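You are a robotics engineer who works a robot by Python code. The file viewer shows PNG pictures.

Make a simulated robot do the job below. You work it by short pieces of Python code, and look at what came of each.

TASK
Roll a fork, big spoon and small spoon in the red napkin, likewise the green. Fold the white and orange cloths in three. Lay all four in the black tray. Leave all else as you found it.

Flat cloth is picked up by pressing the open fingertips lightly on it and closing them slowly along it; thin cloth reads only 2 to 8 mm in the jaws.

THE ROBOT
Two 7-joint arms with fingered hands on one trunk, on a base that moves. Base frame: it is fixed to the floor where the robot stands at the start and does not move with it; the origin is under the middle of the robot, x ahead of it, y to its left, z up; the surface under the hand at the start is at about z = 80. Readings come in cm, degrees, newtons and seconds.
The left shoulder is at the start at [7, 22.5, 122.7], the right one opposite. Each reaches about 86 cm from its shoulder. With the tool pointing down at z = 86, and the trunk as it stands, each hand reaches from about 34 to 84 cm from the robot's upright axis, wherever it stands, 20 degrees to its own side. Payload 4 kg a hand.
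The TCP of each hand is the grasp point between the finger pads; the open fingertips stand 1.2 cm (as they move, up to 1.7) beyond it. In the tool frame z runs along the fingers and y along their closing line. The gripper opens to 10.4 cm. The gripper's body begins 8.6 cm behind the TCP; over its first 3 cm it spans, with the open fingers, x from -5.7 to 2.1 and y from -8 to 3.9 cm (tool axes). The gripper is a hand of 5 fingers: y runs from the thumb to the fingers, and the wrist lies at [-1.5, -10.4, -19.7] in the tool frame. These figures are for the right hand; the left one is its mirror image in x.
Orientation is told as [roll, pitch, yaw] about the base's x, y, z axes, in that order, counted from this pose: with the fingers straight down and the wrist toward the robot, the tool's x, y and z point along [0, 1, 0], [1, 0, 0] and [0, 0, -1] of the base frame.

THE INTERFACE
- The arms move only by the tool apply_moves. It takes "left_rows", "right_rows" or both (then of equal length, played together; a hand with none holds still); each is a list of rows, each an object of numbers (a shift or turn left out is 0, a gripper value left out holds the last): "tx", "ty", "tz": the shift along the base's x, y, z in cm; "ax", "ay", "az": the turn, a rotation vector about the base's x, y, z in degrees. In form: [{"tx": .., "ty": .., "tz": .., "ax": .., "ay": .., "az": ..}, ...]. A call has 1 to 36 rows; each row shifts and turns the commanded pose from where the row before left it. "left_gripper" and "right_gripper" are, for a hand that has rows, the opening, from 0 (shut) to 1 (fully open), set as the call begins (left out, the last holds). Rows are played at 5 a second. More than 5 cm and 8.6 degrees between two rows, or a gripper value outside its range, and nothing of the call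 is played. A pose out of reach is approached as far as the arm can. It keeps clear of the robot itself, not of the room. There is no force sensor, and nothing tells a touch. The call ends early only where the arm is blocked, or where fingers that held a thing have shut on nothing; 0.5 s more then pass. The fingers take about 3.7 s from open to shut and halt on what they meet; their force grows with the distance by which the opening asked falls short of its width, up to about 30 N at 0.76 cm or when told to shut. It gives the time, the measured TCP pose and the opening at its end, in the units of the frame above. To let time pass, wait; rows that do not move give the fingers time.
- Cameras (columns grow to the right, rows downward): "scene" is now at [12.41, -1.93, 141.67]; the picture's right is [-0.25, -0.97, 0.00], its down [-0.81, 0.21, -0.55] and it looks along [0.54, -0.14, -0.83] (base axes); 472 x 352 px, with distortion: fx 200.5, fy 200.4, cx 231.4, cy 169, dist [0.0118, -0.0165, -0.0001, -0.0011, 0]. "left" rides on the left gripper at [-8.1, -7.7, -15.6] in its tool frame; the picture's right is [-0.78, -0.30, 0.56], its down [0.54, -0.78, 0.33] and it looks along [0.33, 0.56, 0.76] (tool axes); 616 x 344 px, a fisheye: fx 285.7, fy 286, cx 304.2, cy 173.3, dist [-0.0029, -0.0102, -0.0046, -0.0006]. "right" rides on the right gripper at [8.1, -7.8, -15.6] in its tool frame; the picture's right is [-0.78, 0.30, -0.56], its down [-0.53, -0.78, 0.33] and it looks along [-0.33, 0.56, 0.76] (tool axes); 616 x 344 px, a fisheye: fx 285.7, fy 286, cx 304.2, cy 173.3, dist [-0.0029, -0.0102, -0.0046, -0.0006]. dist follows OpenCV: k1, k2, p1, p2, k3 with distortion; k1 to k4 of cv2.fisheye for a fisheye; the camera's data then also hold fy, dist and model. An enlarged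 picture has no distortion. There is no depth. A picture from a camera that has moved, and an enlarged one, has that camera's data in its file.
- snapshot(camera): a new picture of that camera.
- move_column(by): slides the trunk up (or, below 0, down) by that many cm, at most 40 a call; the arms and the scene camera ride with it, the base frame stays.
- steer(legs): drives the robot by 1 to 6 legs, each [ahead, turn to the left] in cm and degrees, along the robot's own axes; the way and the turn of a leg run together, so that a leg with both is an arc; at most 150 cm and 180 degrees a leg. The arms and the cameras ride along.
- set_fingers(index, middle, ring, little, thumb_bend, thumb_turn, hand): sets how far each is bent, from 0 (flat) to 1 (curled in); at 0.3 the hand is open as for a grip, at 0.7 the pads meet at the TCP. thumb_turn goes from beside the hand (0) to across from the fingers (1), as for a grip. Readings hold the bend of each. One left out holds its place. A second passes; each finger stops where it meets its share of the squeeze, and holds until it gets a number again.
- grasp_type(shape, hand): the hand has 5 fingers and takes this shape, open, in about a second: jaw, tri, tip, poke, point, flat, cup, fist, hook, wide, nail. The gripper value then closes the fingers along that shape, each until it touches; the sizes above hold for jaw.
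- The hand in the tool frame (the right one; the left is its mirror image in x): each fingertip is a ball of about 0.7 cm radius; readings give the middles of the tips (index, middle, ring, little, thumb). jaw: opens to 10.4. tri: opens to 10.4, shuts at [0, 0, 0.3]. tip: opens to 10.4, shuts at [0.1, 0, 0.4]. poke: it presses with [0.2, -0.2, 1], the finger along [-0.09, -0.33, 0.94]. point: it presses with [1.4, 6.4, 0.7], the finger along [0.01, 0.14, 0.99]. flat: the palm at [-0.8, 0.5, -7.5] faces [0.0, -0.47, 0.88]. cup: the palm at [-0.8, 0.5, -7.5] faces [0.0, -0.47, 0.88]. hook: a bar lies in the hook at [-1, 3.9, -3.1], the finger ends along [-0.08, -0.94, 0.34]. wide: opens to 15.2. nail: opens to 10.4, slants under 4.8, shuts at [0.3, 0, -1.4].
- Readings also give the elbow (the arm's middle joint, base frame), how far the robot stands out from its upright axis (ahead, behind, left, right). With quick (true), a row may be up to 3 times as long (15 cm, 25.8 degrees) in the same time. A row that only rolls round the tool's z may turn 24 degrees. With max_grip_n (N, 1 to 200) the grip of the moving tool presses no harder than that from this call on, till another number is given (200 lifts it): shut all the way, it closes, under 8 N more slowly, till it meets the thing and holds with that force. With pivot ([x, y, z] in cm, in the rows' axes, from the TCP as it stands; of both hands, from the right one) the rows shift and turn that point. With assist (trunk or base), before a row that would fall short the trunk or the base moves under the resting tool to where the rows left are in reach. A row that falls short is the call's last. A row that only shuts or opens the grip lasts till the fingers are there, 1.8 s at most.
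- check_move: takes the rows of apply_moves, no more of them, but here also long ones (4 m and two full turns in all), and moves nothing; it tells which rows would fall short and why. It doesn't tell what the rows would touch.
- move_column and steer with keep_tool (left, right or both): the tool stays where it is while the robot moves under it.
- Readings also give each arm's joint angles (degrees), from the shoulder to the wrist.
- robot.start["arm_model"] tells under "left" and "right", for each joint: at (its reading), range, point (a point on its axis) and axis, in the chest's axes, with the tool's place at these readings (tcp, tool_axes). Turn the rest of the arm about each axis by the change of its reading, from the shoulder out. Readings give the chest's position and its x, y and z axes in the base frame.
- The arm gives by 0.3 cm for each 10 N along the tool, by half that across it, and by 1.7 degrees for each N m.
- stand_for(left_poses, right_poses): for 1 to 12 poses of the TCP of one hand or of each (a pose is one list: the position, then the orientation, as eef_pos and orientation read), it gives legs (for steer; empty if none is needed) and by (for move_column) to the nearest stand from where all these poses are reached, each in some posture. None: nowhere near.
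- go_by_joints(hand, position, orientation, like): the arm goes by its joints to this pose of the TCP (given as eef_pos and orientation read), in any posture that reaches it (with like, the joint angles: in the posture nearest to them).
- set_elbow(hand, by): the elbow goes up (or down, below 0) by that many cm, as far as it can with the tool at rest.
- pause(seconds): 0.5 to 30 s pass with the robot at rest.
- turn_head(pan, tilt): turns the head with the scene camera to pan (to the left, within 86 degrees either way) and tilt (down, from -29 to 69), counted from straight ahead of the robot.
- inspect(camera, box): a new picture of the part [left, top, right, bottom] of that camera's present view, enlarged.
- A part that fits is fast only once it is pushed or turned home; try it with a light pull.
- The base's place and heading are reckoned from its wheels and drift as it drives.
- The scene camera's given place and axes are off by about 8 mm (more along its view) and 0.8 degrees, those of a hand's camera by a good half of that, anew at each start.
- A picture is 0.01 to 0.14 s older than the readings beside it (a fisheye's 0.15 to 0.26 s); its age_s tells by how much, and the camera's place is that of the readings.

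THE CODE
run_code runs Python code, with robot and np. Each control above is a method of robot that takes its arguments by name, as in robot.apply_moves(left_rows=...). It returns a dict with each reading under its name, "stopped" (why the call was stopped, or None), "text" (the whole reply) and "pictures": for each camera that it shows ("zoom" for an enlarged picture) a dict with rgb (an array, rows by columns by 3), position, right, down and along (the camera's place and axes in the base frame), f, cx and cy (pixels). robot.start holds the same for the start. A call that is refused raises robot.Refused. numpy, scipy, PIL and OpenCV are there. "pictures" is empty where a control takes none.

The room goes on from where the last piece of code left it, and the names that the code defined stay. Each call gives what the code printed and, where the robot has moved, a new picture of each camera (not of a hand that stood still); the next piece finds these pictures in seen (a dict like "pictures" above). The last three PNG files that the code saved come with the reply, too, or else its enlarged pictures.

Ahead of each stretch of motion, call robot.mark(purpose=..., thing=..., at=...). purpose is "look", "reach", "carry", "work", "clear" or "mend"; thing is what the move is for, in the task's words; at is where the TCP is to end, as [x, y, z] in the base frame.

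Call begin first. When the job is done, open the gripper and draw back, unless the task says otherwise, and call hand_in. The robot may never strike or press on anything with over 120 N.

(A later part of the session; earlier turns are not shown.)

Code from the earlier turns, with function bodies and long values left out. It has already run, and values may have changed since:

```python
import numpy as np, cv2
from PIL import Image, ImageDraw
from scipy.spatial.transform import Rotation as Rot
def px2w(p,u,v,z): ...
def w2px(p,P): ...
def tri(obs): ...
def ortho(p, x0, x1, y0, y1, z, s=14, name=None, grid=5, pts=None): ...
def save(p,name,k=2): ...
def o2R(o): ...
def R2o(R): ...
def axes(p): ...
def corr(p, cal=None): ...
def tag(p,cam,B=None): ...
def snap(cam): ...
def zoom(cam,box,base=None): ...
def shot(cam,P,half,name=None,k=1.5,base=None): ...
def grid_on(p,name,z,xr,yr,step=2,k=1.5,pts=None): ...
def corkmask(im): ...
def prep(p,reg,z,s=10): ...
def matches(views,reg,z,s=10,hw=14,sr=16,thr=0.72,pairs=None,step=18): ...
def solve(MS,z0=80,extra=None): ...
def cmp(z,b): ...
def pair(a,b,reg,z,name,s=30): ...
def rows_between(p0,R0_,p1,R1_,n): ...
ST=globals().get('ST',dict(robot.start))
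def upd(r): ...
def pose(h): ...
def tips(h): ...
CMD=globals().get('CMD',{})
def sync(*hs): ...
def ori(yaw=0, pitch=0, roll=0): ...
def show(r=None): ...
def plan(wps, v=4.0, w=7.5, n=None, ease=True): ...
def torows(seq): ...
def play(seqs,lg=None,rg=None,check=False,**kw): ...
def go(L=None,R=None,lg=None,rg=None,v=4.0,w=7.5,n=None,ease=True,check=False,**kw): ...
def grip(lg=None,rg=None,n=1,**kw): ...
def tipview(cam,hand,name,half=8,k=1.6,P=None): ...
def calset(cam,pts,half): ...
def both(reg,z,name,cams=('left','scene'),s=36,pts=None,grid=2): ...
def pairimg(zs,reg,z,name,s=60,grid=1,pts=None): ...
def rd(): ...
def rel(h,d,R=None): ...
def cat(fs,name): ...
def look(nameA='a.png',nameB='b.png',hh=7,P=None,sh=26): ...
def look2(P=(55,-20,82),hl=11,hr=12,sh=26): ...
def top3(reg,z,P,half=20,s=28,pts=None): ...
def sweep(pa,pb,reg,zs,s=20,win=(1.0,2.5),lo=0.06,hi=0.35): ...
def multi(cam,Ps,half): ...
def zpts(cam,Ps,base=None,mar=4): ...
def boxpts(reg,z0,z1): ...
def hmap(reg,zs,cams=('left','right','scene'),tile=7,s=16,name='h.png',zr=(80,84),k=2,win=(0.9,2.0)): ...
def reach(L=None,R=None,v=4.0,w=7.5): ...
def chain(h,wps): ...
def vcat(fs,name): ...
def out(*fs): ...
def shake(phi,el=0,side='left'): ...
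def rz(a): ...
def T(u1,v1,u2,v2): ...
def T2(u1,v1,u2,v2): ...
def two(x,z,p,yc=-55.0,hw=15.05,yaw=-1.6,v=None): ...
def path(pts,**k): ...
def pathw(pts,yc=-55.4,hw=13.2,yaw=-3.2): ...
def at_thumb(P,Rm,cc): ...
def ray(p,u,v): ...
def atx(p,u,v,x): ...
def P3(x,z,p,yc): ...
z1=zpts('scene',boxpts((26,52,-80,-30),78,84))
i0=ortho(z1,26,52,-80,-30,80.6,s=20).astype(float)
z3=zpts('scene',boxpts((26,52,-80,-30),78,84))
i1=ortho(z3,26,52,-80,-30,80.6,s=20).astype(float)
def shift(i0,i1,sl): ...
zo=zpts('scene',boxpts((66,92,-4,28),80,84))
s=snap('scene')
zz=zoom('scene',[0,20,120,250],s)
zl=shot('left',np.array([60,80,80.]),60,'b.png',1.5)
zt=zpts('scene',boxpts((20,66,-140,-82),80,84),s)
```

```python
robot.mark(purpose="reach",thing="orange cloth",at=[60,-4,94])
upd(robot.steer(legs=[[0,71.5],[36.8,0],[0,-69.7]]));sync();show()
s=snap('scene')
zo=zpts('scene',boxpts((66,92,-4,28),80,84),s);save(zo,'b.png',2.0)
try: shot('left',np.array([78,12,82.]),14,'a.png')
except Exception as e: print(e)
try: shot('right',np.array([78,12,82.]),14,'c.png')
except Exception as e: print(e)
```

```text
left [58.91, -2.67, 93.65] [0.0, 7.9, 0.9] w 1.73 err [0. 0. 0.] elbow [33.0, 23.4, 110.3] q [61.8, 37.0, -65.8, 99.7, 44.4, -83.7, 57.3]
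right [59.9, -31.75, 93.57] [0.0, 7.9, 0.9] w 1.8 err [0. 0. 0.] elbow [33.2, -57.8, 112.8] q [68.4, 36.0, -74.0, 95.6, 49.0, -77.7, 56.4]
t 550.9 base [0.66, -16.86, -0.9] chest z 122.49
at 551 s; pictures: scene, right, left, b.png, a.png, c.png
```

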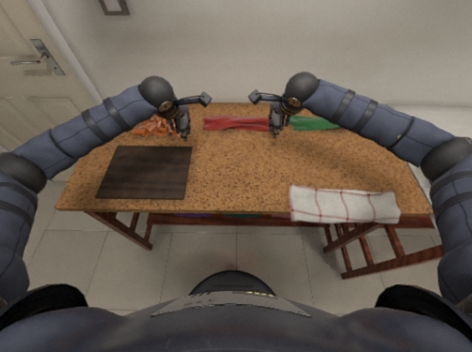

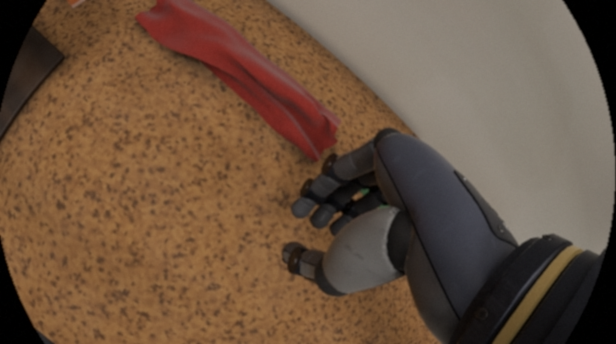

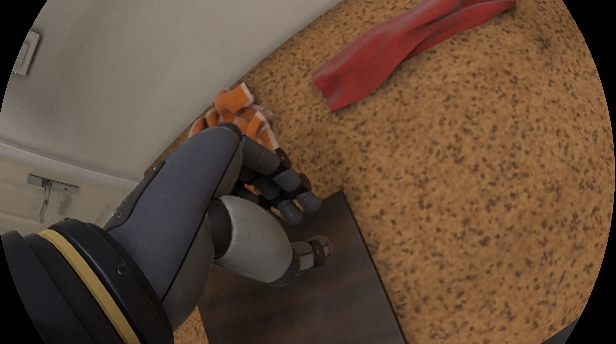

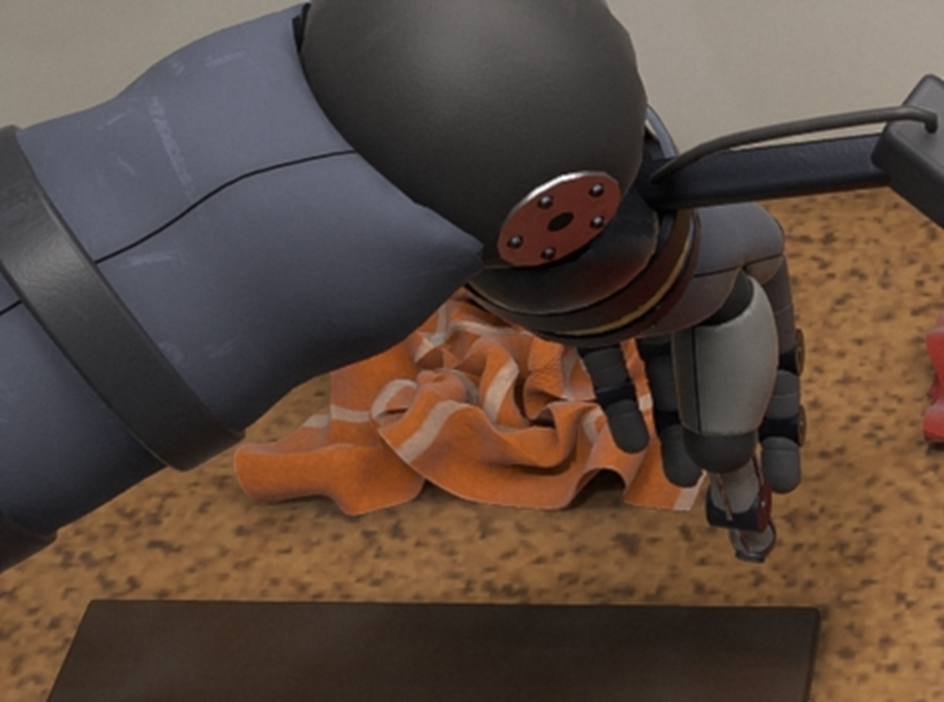

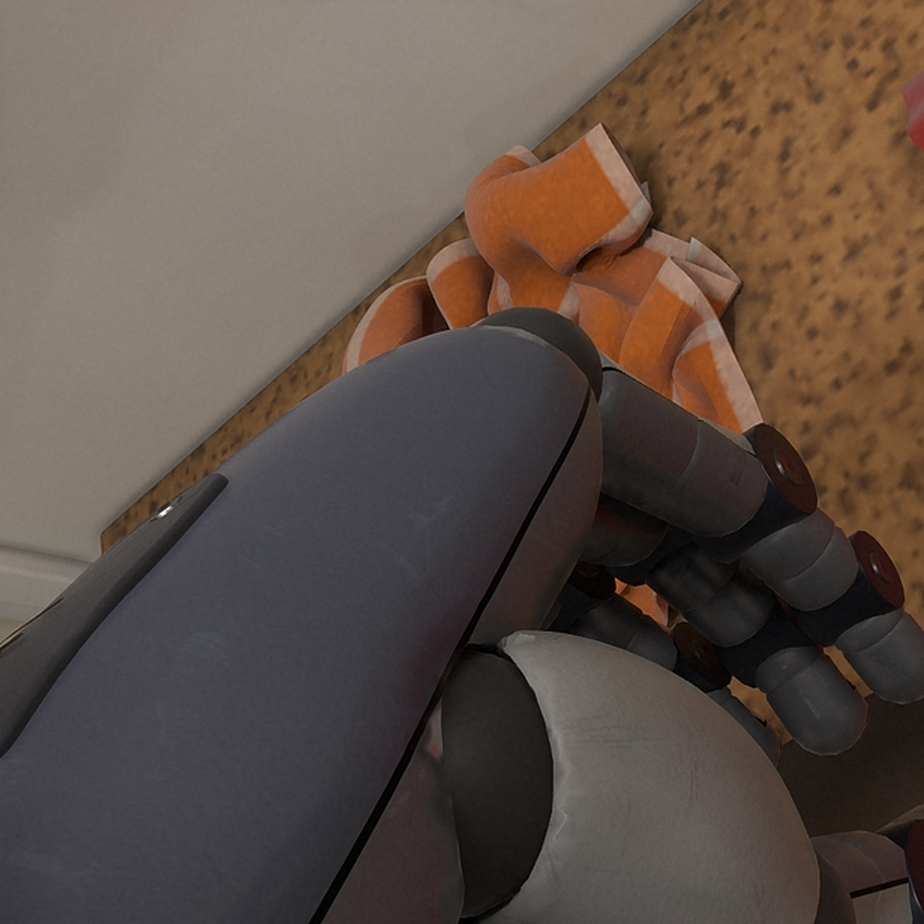

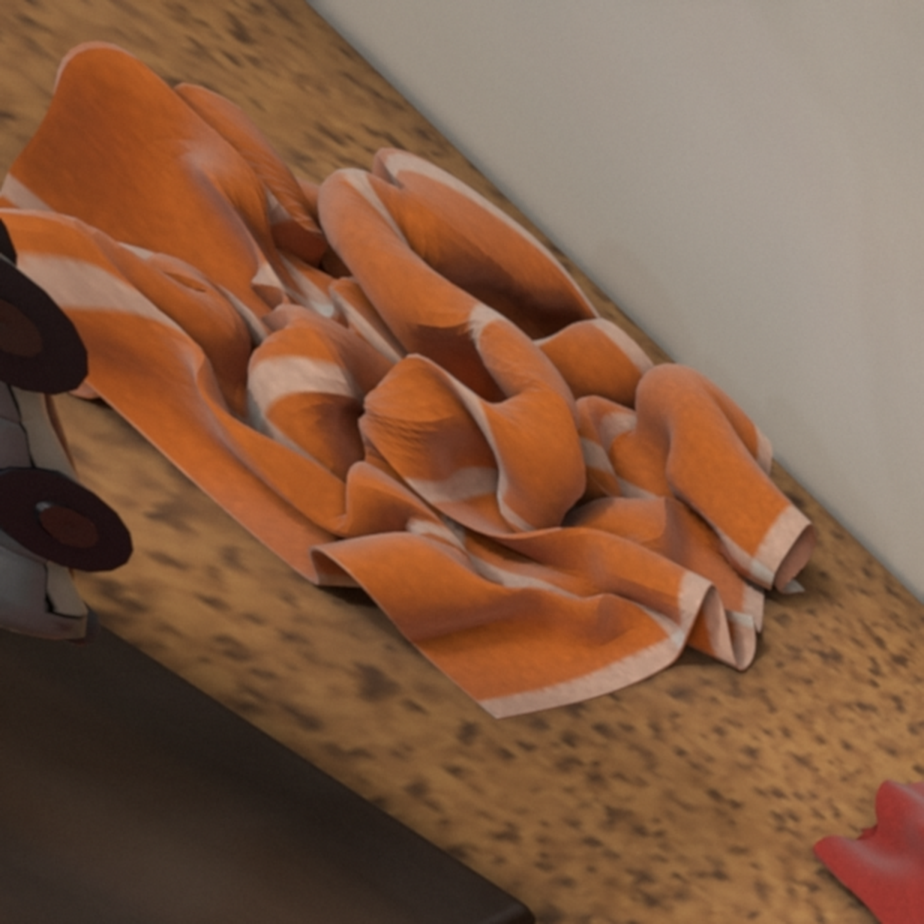

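```python
zs_=zpts('scene',boxpts((69,78,13,26),80,84),s,mar=2);save(zs_,'a.png',2.0)
r_=snap('right');print(w2px(r_,np.array([[72,22,82.],[71,4,80.]])))
zr_=zpts('right',boxpts((69,78,13,26),80,84),r_,mar=2)
if zr_ is not None: save(zr_,'b.png',1.5)
print([px2w(zo,u/2,v/2,z).round(1) for u,v,z in [(237,455,82),(245,500,80.3),(355,515,80.3),(700,510,80.3),(600,470,82),(570,508,80.3),(625,502,80.3)]])
```

```text
[[ 30.37551126 -36.69357579]
 [ 74.23306241   8.26671124]]
[array([72.6, 23.2, 82. ]), array([71.6, 23.3, 80.3]), array([70.7, 18.4, 80.3]), array([70.7,  3.7, 80.3]), array([71.5,  7.6, 82. ]), array([70.9,  9.3, 80.3]), array([71.3,  7. , 80.3])]
at 551 s; pictures: a.png
```

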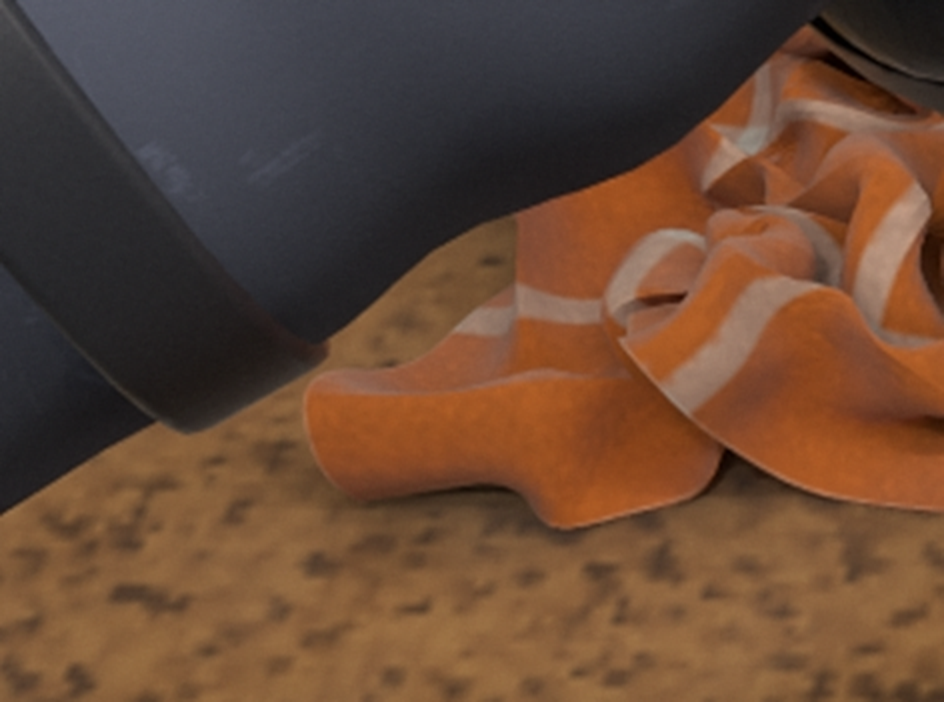

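```python
a=shot('left',np.array([77,5,82.]),7,'a.png');b=shot('right',np.array([76,5,81.5]),7,'c.png')
```

```text
at 551 s; pictures: a.png, c.png
```

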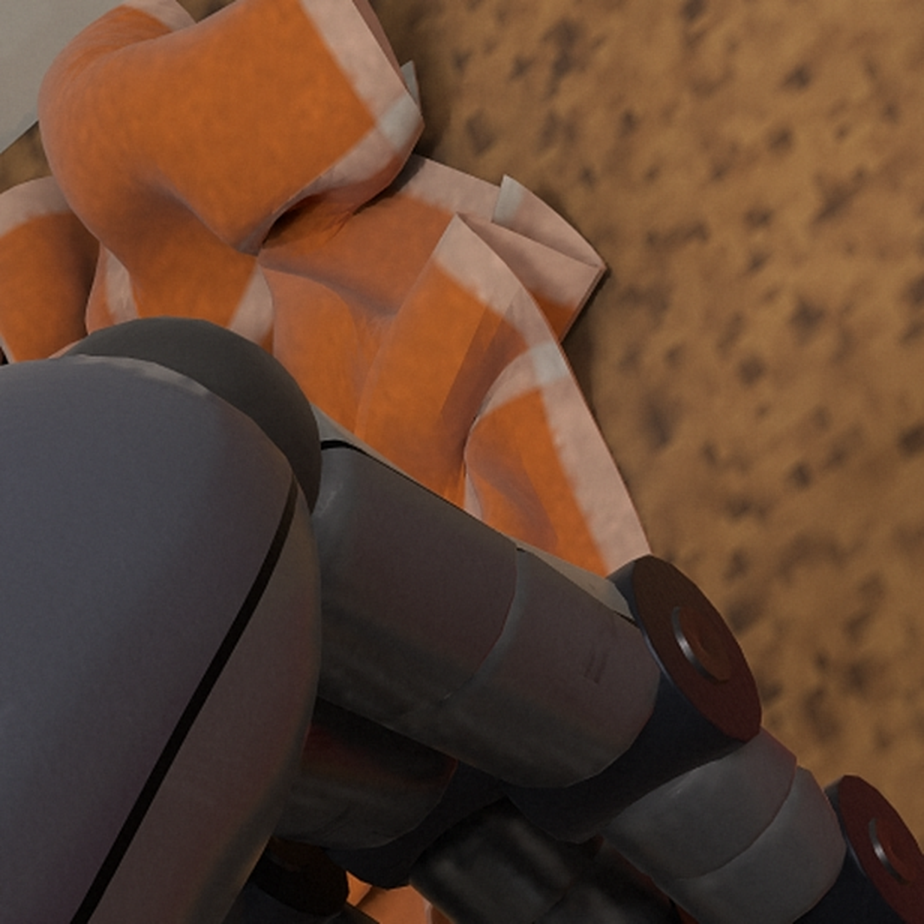

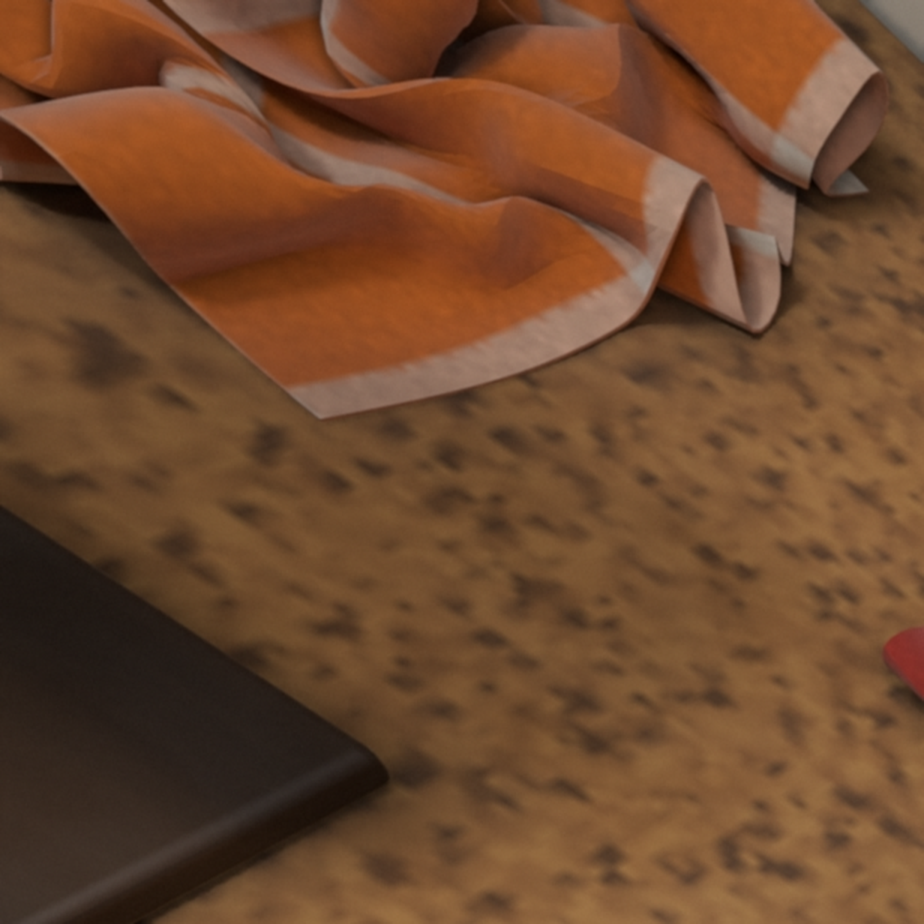

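```python
def T3(u1,v1,u2,v2): return tri([(a,u1/1.5,v1/1.5),(b,u2/1.5,v2/1.5)])
print('crest end',T3(458,213,704,180));print('stripe',T3(552,362,642,277));print('valley',T3(607,267,760,333));print('next',T3(508,176,775,238));print('band crest',T3(432,258,657,156))
print(px2w(b,322/1.5,417/1.5,80.2))
for z in (82.0,82.5,83): print(z,[px2w(b,u/1.5,v/1.5,z).round(1) for u,v in [(600,125),(500,85),(420,82)]])
```

```text
crest end (array([81.05318349,  3.29284861, 82.80120719]), array([0.04, 0.04]))
stripe (array([78.92545306,  3.59033574, 81.05382841]), array([0.02, 0.02]))
valley (array([80.87830955,  2.53984325, 79.89598709]), array([0.03, 0.03]))
next (array([82.27518875,  2.82161707, 81.5445244 ]), array([0.01, 0.01]))
band crest (array([80.63082492,  4.01390622, 82.82961458]), array([0.04, 0.04]))
[70.91754071  4.21438511 80.2       ]
82.0 [array([80.9,  5.7, 82. ]), array([79.9,  7. , 82. ]), array([78.4,  7.5, 82. ])]
82.5 [array([80.5,  5.2, 82.5]), array([79.4,  6.5, 82.5]), array([78. ,  7. , 82.5])]
83 [array([80. ,  4.7, 83. ]), array([79.,  6., 83.]), array([77.6,  6.4, 83. ])]
at 551 s; pictures: none, as the robot has not moved
```

```python
Rg_=ori(22,-20);Pg=np.array([80.1,5.0,82.0])
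Rs=shake(50,side='right')
L=[(np.array([72,3,91.]),ori(12,-12)),(Pg+[-0.8,-0.3,3.5],Rg_),(Pg,Rg_,1.2)]
R=[(np.array([53,-30,98.]),Rot.from_rotvec(0.65*Rot.from_matrix(Rs@CMD['right'][1].T).as_rotvec()).as_matrix()@CMD['right'][1]) if 'Rot' in globals() else None,(np.array([48,-27,100.]),Rs),(np.array([48,-27,100.]),Rs)]
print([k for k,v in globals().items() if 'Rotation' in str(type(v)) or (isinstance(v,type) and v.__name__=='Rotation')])
print(reach(L=L))
```

```text
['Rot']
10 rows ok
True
at 551 s; pictures: scene
```

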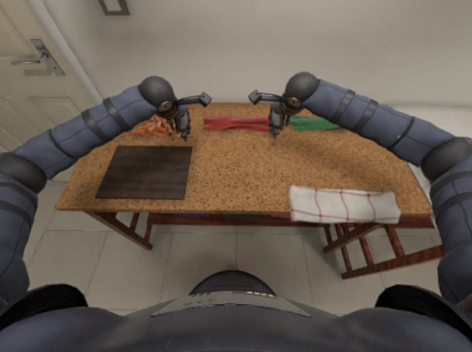

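```python
robot.mark(purpose="reach",thing="orange cloth",at=list(Pg))
go(L=L,lg=0.28,v=3)
rd();a0=shot('left',Pg,6)
go(L=[(Pg+[0,0,-0.4],Rg_)],lg=0,n=7,ease=False,max_grip_n=14)
rd();show();print(ST['left_fingertips'])
a=shot('left',Pg,6);cat([Image.fromarray(a0['rgb']),Image.fromarray(a['rgb'])],'a.png');b=shot('right',Pg,7,'c.png')
```

```text
left [80.03, 5.0, 81.78] [0.1, -20.1, 21.9] w 0.0 err [-0.07  0.    0.18] elbow [36.4, 10.4, 106.1] q [58.6, 12.6, -67.6, 37.1, 1.1, -44.4, 78.6]
right [59.84, -31.75, 93.61] [0.0, 7.9, 0.9] w 1.8 err [-0.06  0.    0.04] elbow [33.2, -57.8, 112.8] q [68.4, 36.0, -74.0, 95.6, 49.0, -77.7, 56.4]
t 556.9 base [0.66, -16.86, -0.8] chest z 122.47
[[-0.74, 0.65, 0.45], [1.15, 0.35, 0.61], [2.79, 0.01, 0.03], [4.19, 0.18, -1.3], [-0.06, -0.75, 0.55]]
at 557 s; pictures: scene, left, a.png, c.png
```

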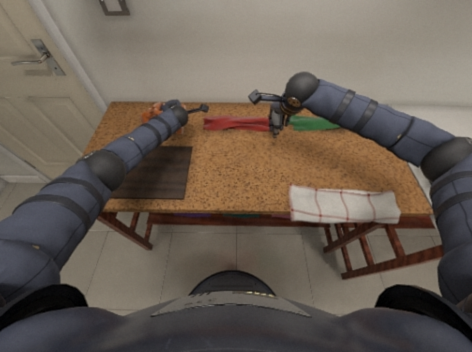

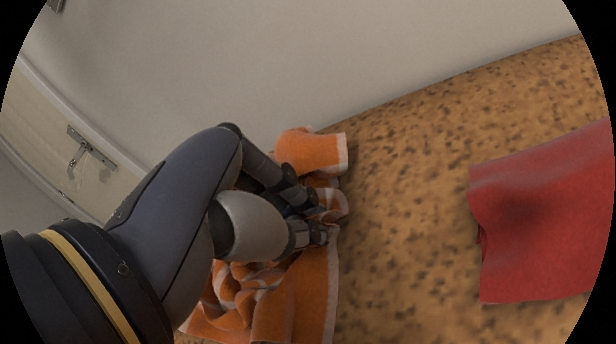

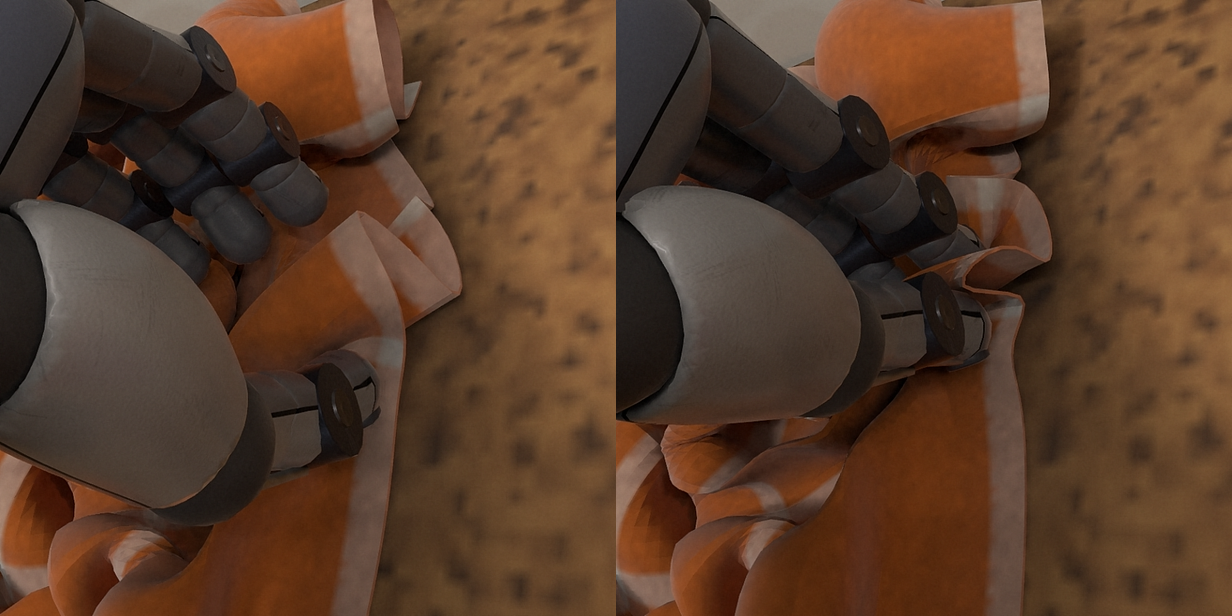

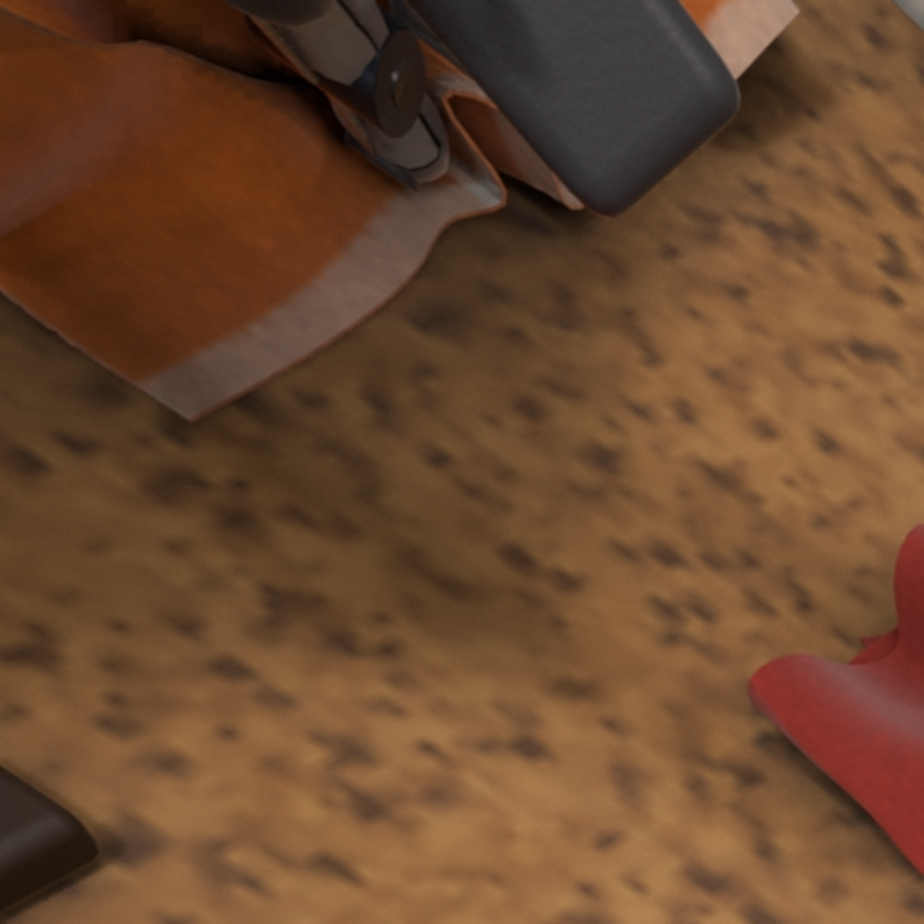

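```python
def slerp(A,B,t): return Rot.from_rotvec(t*Rot.from_matrix(B@A.T).as_rotvec()).as_matrix()@A
Rs=shake(58,side='right');R0=CMD['right'][1]
L=[(np.array([77,5.5,96.]),ori(14,-22)),(np.array([68,3,114.]),ori(2,-28)),(np.array([57,-8,123.]),ori(-8,-35))]
R=[(np.array([56,-31,96.]),slerp(R0,Rs,0.33)),(np.array([52,-28,100.]),slerp(R0,Rs,0.7)),(np.array([49,-24,103.]),Rs)]
if reach(L=L,R=R,v=3):
    robot.mark(purpose="carry",thing="orange cloth",at=list(L[-1][0]))
    go(L=L,R=R,rg=0.35,v=3,w=7.5)
    upd(robot.pause(seconds=1.5));show();print(ST['left_fingertips'])
    a=shot('right',np.array([57,-9,104.]),18,'a.png');b=shot('scene',np.array([57,-9,104.]),24,'b.png',2.4)
```

```text
19 rows ok
left [57.04, -8.0, 122.91] [-0.4, -27.0, -6.9] w 0.0 err [ 0.04 -0.   -0.09] elbow [36.2, 22.7, 120.6] q [83.7, 35.4, -55.9, 120.9, 39.2, -94.7, 60.8]
right [48.94, -24.01, 102.96] [90.1, -0.1, -31.8] w 3.64 err [-0.06 -0.01 -0.04] elbow [6.9, -54.7, 93.1] q [-3.9, 29.0, -29.8, 129.6, -25.8, -27.8, 136.3]
t 563.0 base [0.66, -16.86, -0.8] chest z 122.48
[[-0.71, 0.75, 0.46], [1.04, 0.38, 0.62], [2.87, -0.09, 0.03], [4.19, 0.18, -1.3], [-0.06, -0.75, 0.55]]
at 566 s; pictures: scene, right, left, a.png, b.png
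```

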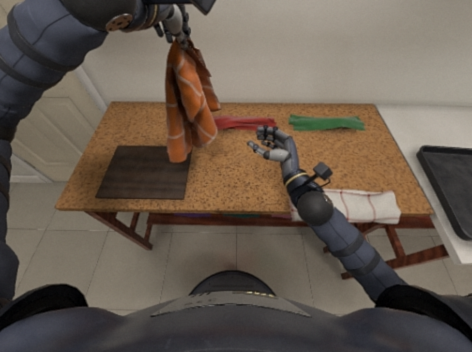

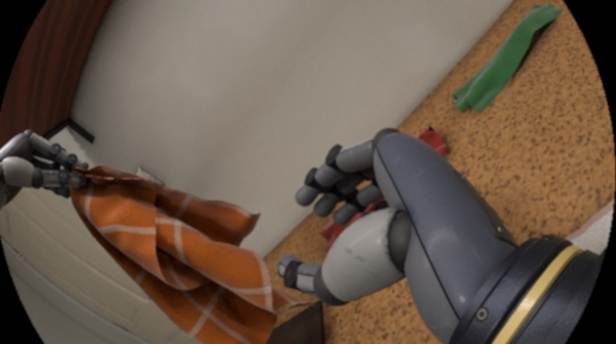

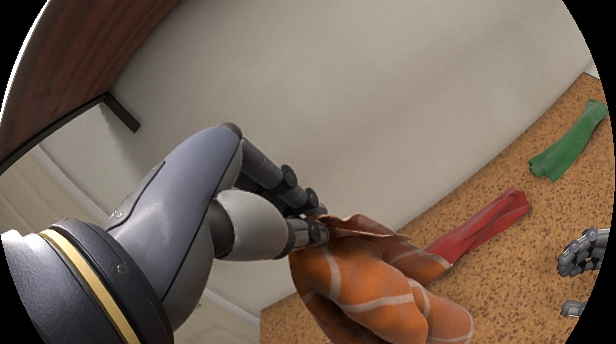

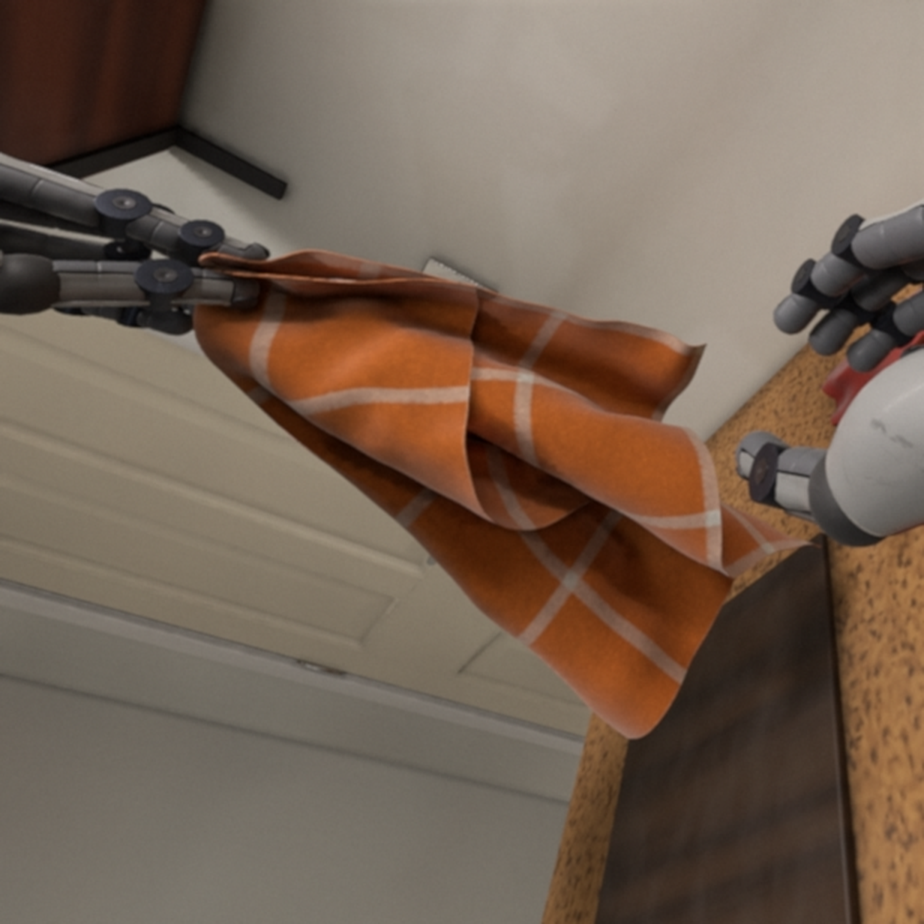

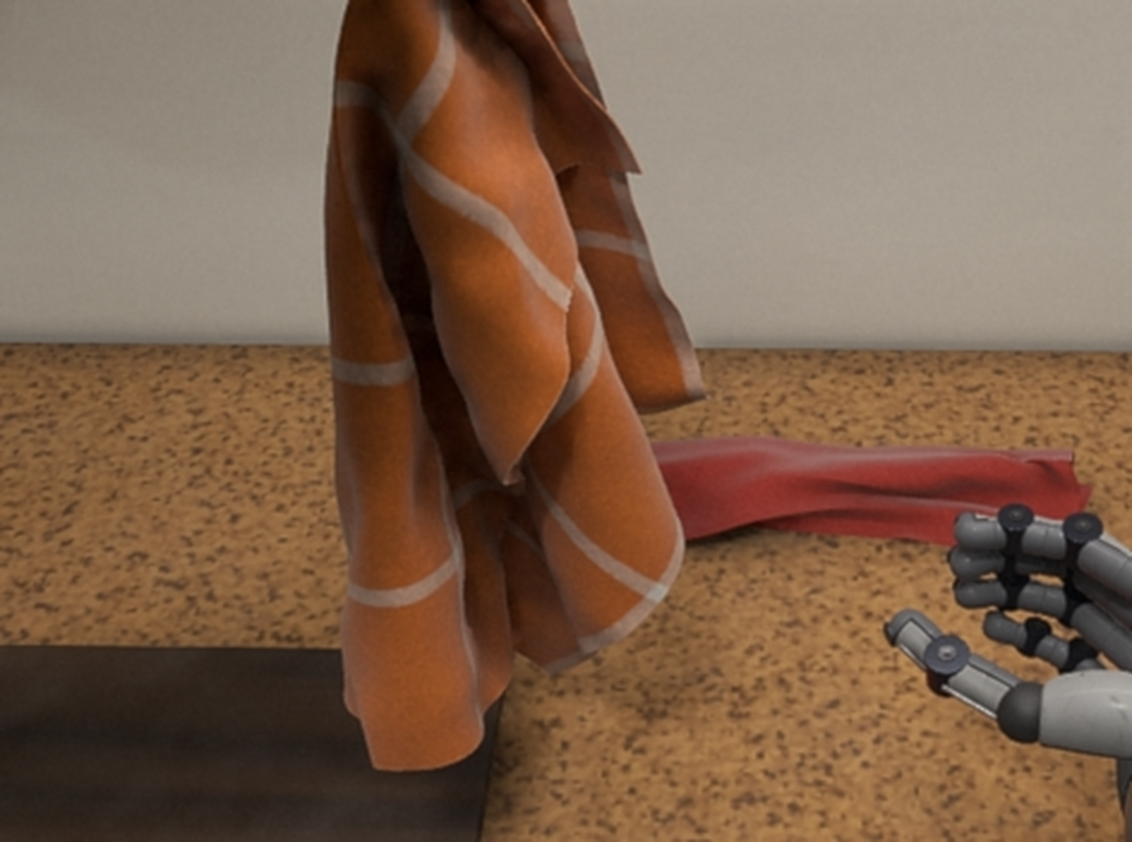

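```python
a=shot('right',np.array([60,-11,102.]),9,'a.png');b=shot('scene',np.array([60,-11,102.]),10,'b.png',2.0)
print(ST['text'][:1500]);print(Rot.from_matrix(CMD['left'][1]@ori().T).as_euler('xyz',degrees=True))
```

```text
t: 0.0
left_eef_pos: [42.35, 21.63, 94.48]
left_orientation: [0.0, 0.0, 0.0]
left_gripper_width: 10.37
left_shape: jaw
left_bend: [0.3, 0.3, 0.3, 0.3, 0.3, 0.97]
left_fingertips: [[-0.69, 5.76, 0.32], [1.1, 5.9, 0.44], [2.83, 5.96, 0.08], [4.28, 5.74, -1.89], [0.06, -5.85, 0.2]]
left_joint angles: [6.7, 17.3, -6.6, 138.8, 11.8, -105.8, 17.9]
left_elbow: [12.7, 32.1, 91.5]
right_eef_pos: [46.71, -17.48, 99.08]
right_orientation: [-0.1, 0.1, 0.0]
right_gripper_width: 10.37
right_shape: jaw
right_bend: [0.3, 0.3, 0.3, 0.3, 0.3, 0.97]
right_fingertips: [[0.58, 5.85, 0.27], [-1.06, 5.99, 0.33], [-2.78, 5.9, 0.01], [-4.34, 5.77, -1.9], [-0.02, -5.93, 0.2]]
right_joint angles: [46.1, 46.6, -48.3, 132.0, 36.9, -97.8, 61.0]
right_elbow: [25.0, -45.5, 107.1]
trunk travel left (down, up): [-72.2, 21.8]
robot x, y, heading: [-0.22, 0.23, -0.2]
stands out: [54.0, 27.0, 38.0, 53.0]
chest position: [0.02, -0.0, 122.66]
chest axes: [[1.0, 0.0, -0.0001], [0.0, 1.0, 0.0], [0.0001, 0.0, 1.0]]
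head pan, tilt: [-14.6, 56.4]
[ 7.9513867e-15 -3.5000000e+01 -8.0000000e+00]
at 567 s; pictures: a.png, b.png
```

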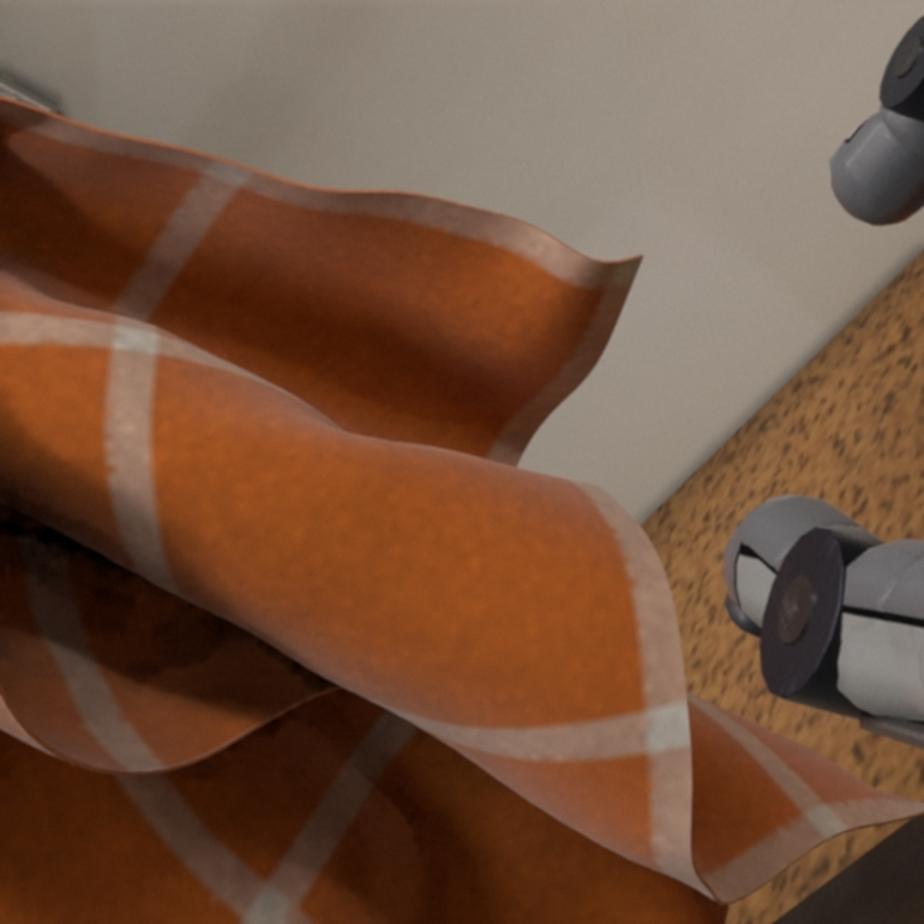

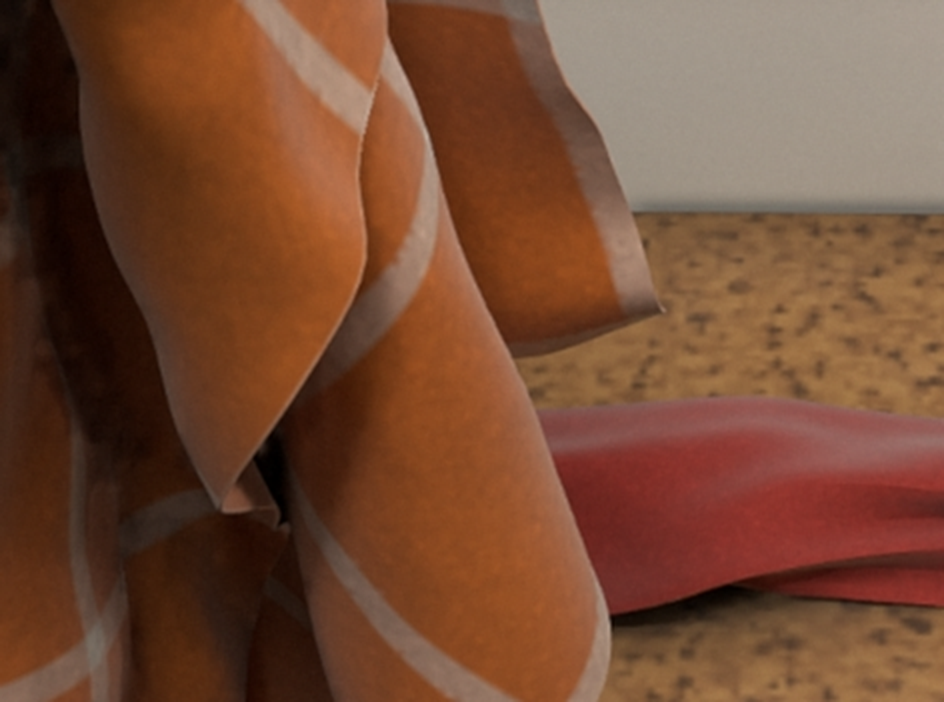

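```python
def T(u1,v1,u2,v2): return tri([(a,u1/1.5,v1/1.5),(b,u2/2,v2/2)])
print('D',T(642,256,665,311));print('stripe',T(233,168,538,8))
def epi(u1,v1,pts):
    r=[T(u1,v1,*p) for p in pts];k=int(np.argmin([x[1][0] for x in r]));return r[k]
edge=[(665+(513-665)*t,311+(357-311)*(1-(1-t)**1.5)) for t in np.linspace(0,1,30)]
for q in [(620,315),(595,372),(555,412),(522,455)]: print(epi(*q,edge))
e2=np.array([(538,8),(555,70),(598,130),(625,200),(645,260),(665,311)],float);e2=[tuple(e2[i]+(e2[i+1]-e2[i])*t) for i in range(5) for t in np.linspace(0,1,10)]
for q in [(590,255),(520,220),(420,195)]: print(epi(*q,e2))
print(tri([(a,668/1.5,727/1.5),(b,590/2,700/2)]))
```

```text
D (array([ 61.72283846, -14.76554054, 101.59954765]), array([0.03, 0.03]))
stripe (array([ 60.07409728, -12.83750192, 109.84313765]), array([0.01, 0.01]))
(array([ 61.34340545, -13.42167068, 101.22846804]), array([0.01, 0.01]))
(array([ 61.30805869, -11.74116932, 100.76095784]), array([0.01, 0.01]))
(array([ 60.00061005, -11.55540253, 101.56268294]), array([0.25, 0.25]))
(array([ 58.69866017, -11.56824064, 102.27539402]), array([0.58, 0.58]))
(array([ 61.12240884, -14.57433786, 102.76088201]), array([0.02, 0.02]))
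(array([ 61.56931527, -14.11577672, 104.30828529]), array([0., 0.]))
(array([ 61.18436602, -13.67536385, 106.40326164]), array([0., 0.]))
(array([ 52.47763477, -13.20010759,  99.10613082]), array([0.45, 0.45]))
at 567 s; pictures: none, as the robot has not moved
```

```python
Rs=shake(78,side='right');Pg=np.array([60.9,-12.95,103.3])
R=[(Pg-Rs[:,2]*5.5+[1.0,0,0],Rs),(Pg,Rs,1.5)]
if reach(R=R):
    robot.mark(purpose="reach",thing="orange cloth",at=list(Pg))
    go(R=R,rg=0.28,v=2.8,w=7.5)
    rd();show()
    a=shot('right',Pg,7,'a.png');b=shot('scene',Pg,11,'b.png',2.0)
```

```text
9 rows ok
left [57.01, -8.02, 122.96] [-0.4, -26.9, -6.9] w 0.0 err [ 0.01 -0.02 -0.04] elbow [36.2, 22.7, 120.6] q [83.8, 35.4, -55.9, 121.0, 39.2, -94.8, 60.8]
right [60.89, -12.97, 103.29] [90.1, -0.1, -12.1] w 2.87 err [-0.01 -0.02 -0.01] elbow [25.8, -52.9, 98.4] q [35.3, 26.0, -53.1, 97.4, -4.0, -12.7, 136.4]
t 569.3 base [0.66, -16.86, -0.8] chest z 122.48
at 569 s; pictures: scene, right, a.png, b.png
```

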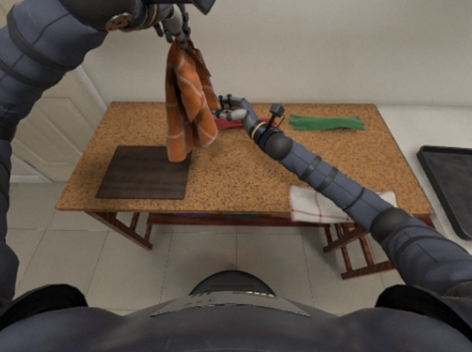

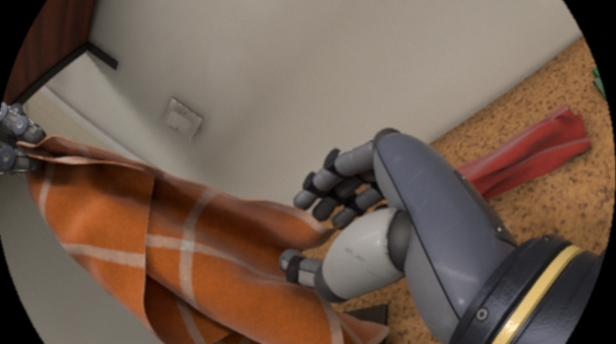

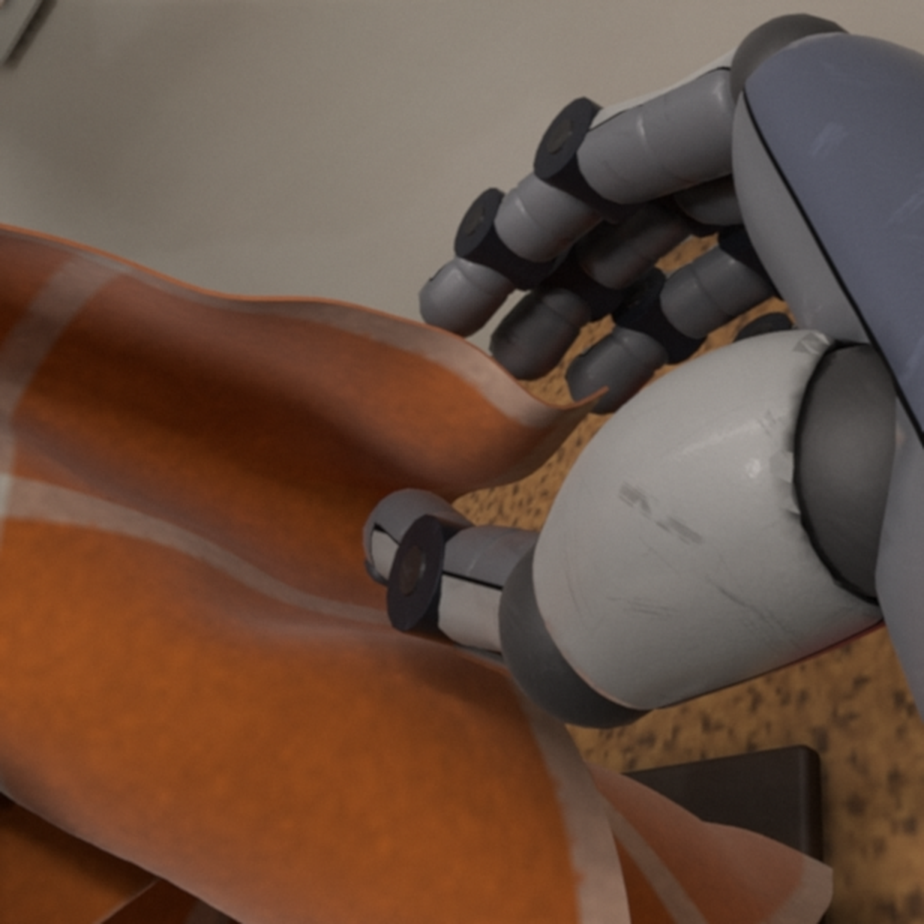

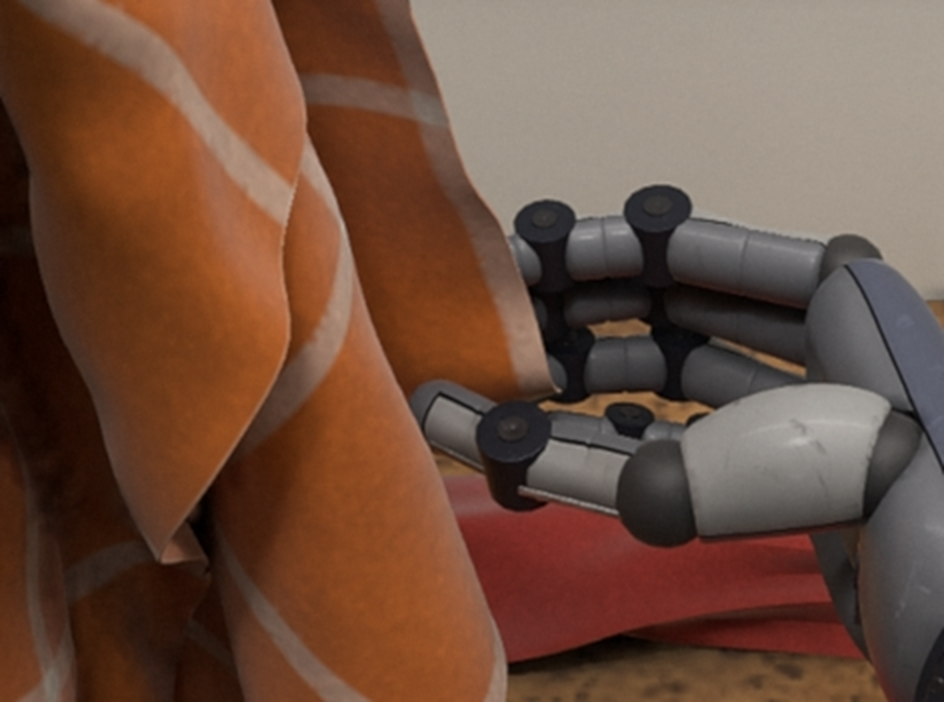

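```python
grip(rg=0,max_grip_n=14);print(ST['right_fingertips'])
sync()
Ls=shake(-44);Lp=np.array([52,-15.5,112.5]);Rp=np.array([54,-25.5,128.5])
L=[(np.array([54.5,-6.5,118.]),slerp(CMD['left'][1],Ls,0.5)),(Lp,Ls)]
R=[(np.array([57.5,-24.5,115.]),slerp(CMD['right'][1],ori(6,-35),0.5)),(Rp,ori(6,-35))]
if reach(L=L,R=R):
    robot.mark(purpose="work",thing="orange cloth",at=list(Rp))
    go(L=L,R=R,v=3.0,w=7.5)
    grip(lg=0.35)
    Lp2=np.array([47.5,-11,99.5])
    robot.mark(purpose="clear",thing="orange cloth",at=list(Lp2))
    go(L=[(Lp-Ls[:,2]*5,Ls),(Lp2,shake(-55))],v=2.8)
    upd(robot.pause(seconds=1.5))
    show()
    print(ST['left_fingertips'],ST['right_fingertips'])
    a=shot('left',np.array([54,-22,100.]),15,'a.png');b=shot('scene',np.array([54,-23,103.]),24,'b.png',2.4)
```

```text
[[0.74, 0.34, 0.37], [-1.27, 0.11, 0.34], [-2.78, 0.04, 0.06], [-4.31, 0.14, -1.38], [0.11, -1.0, 0.38]]
14 rows ok
left [47.56, -11.08, 99.57] [-90.0, -1.0, 43.0] w 3.74 err [ 0.06 -0.08  0.07] elbow [10.6, 22.7, 94.5] q [2.1, 34.4, -50.8, 127.3, -59.9, -51.1, 167.2]
right [53.96, -25.5, 128.47] [0.2, -34.8, 5.6] w 0.0 err [-0.04  0.   -0.03] elbow [32.1, -59.3, 132.3] q [110.6, 39.2, -78.3, 124.9, 46.7, -86.9, 78.3]
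t 581.2 base [0.66, -16.86, -0.8] chest z 122.49
[[-0.62, 2.48, 0.4], [1.13, 2.51, 0.29], [2.67, 2.6, 0.07], [4.29, 2.8, -1.2], [-0.07, -2.6, 0.36]] [[0.8, 0.33, 0.43], [-1.27, 0.11, 0.34], [-2.78, 0.04, 0.06], [-4.31, 0.14, -1.38], [-0.08, -0.77, 0.29]]
at 584 s; pictures: scene, right, left, a.png, b.png
```

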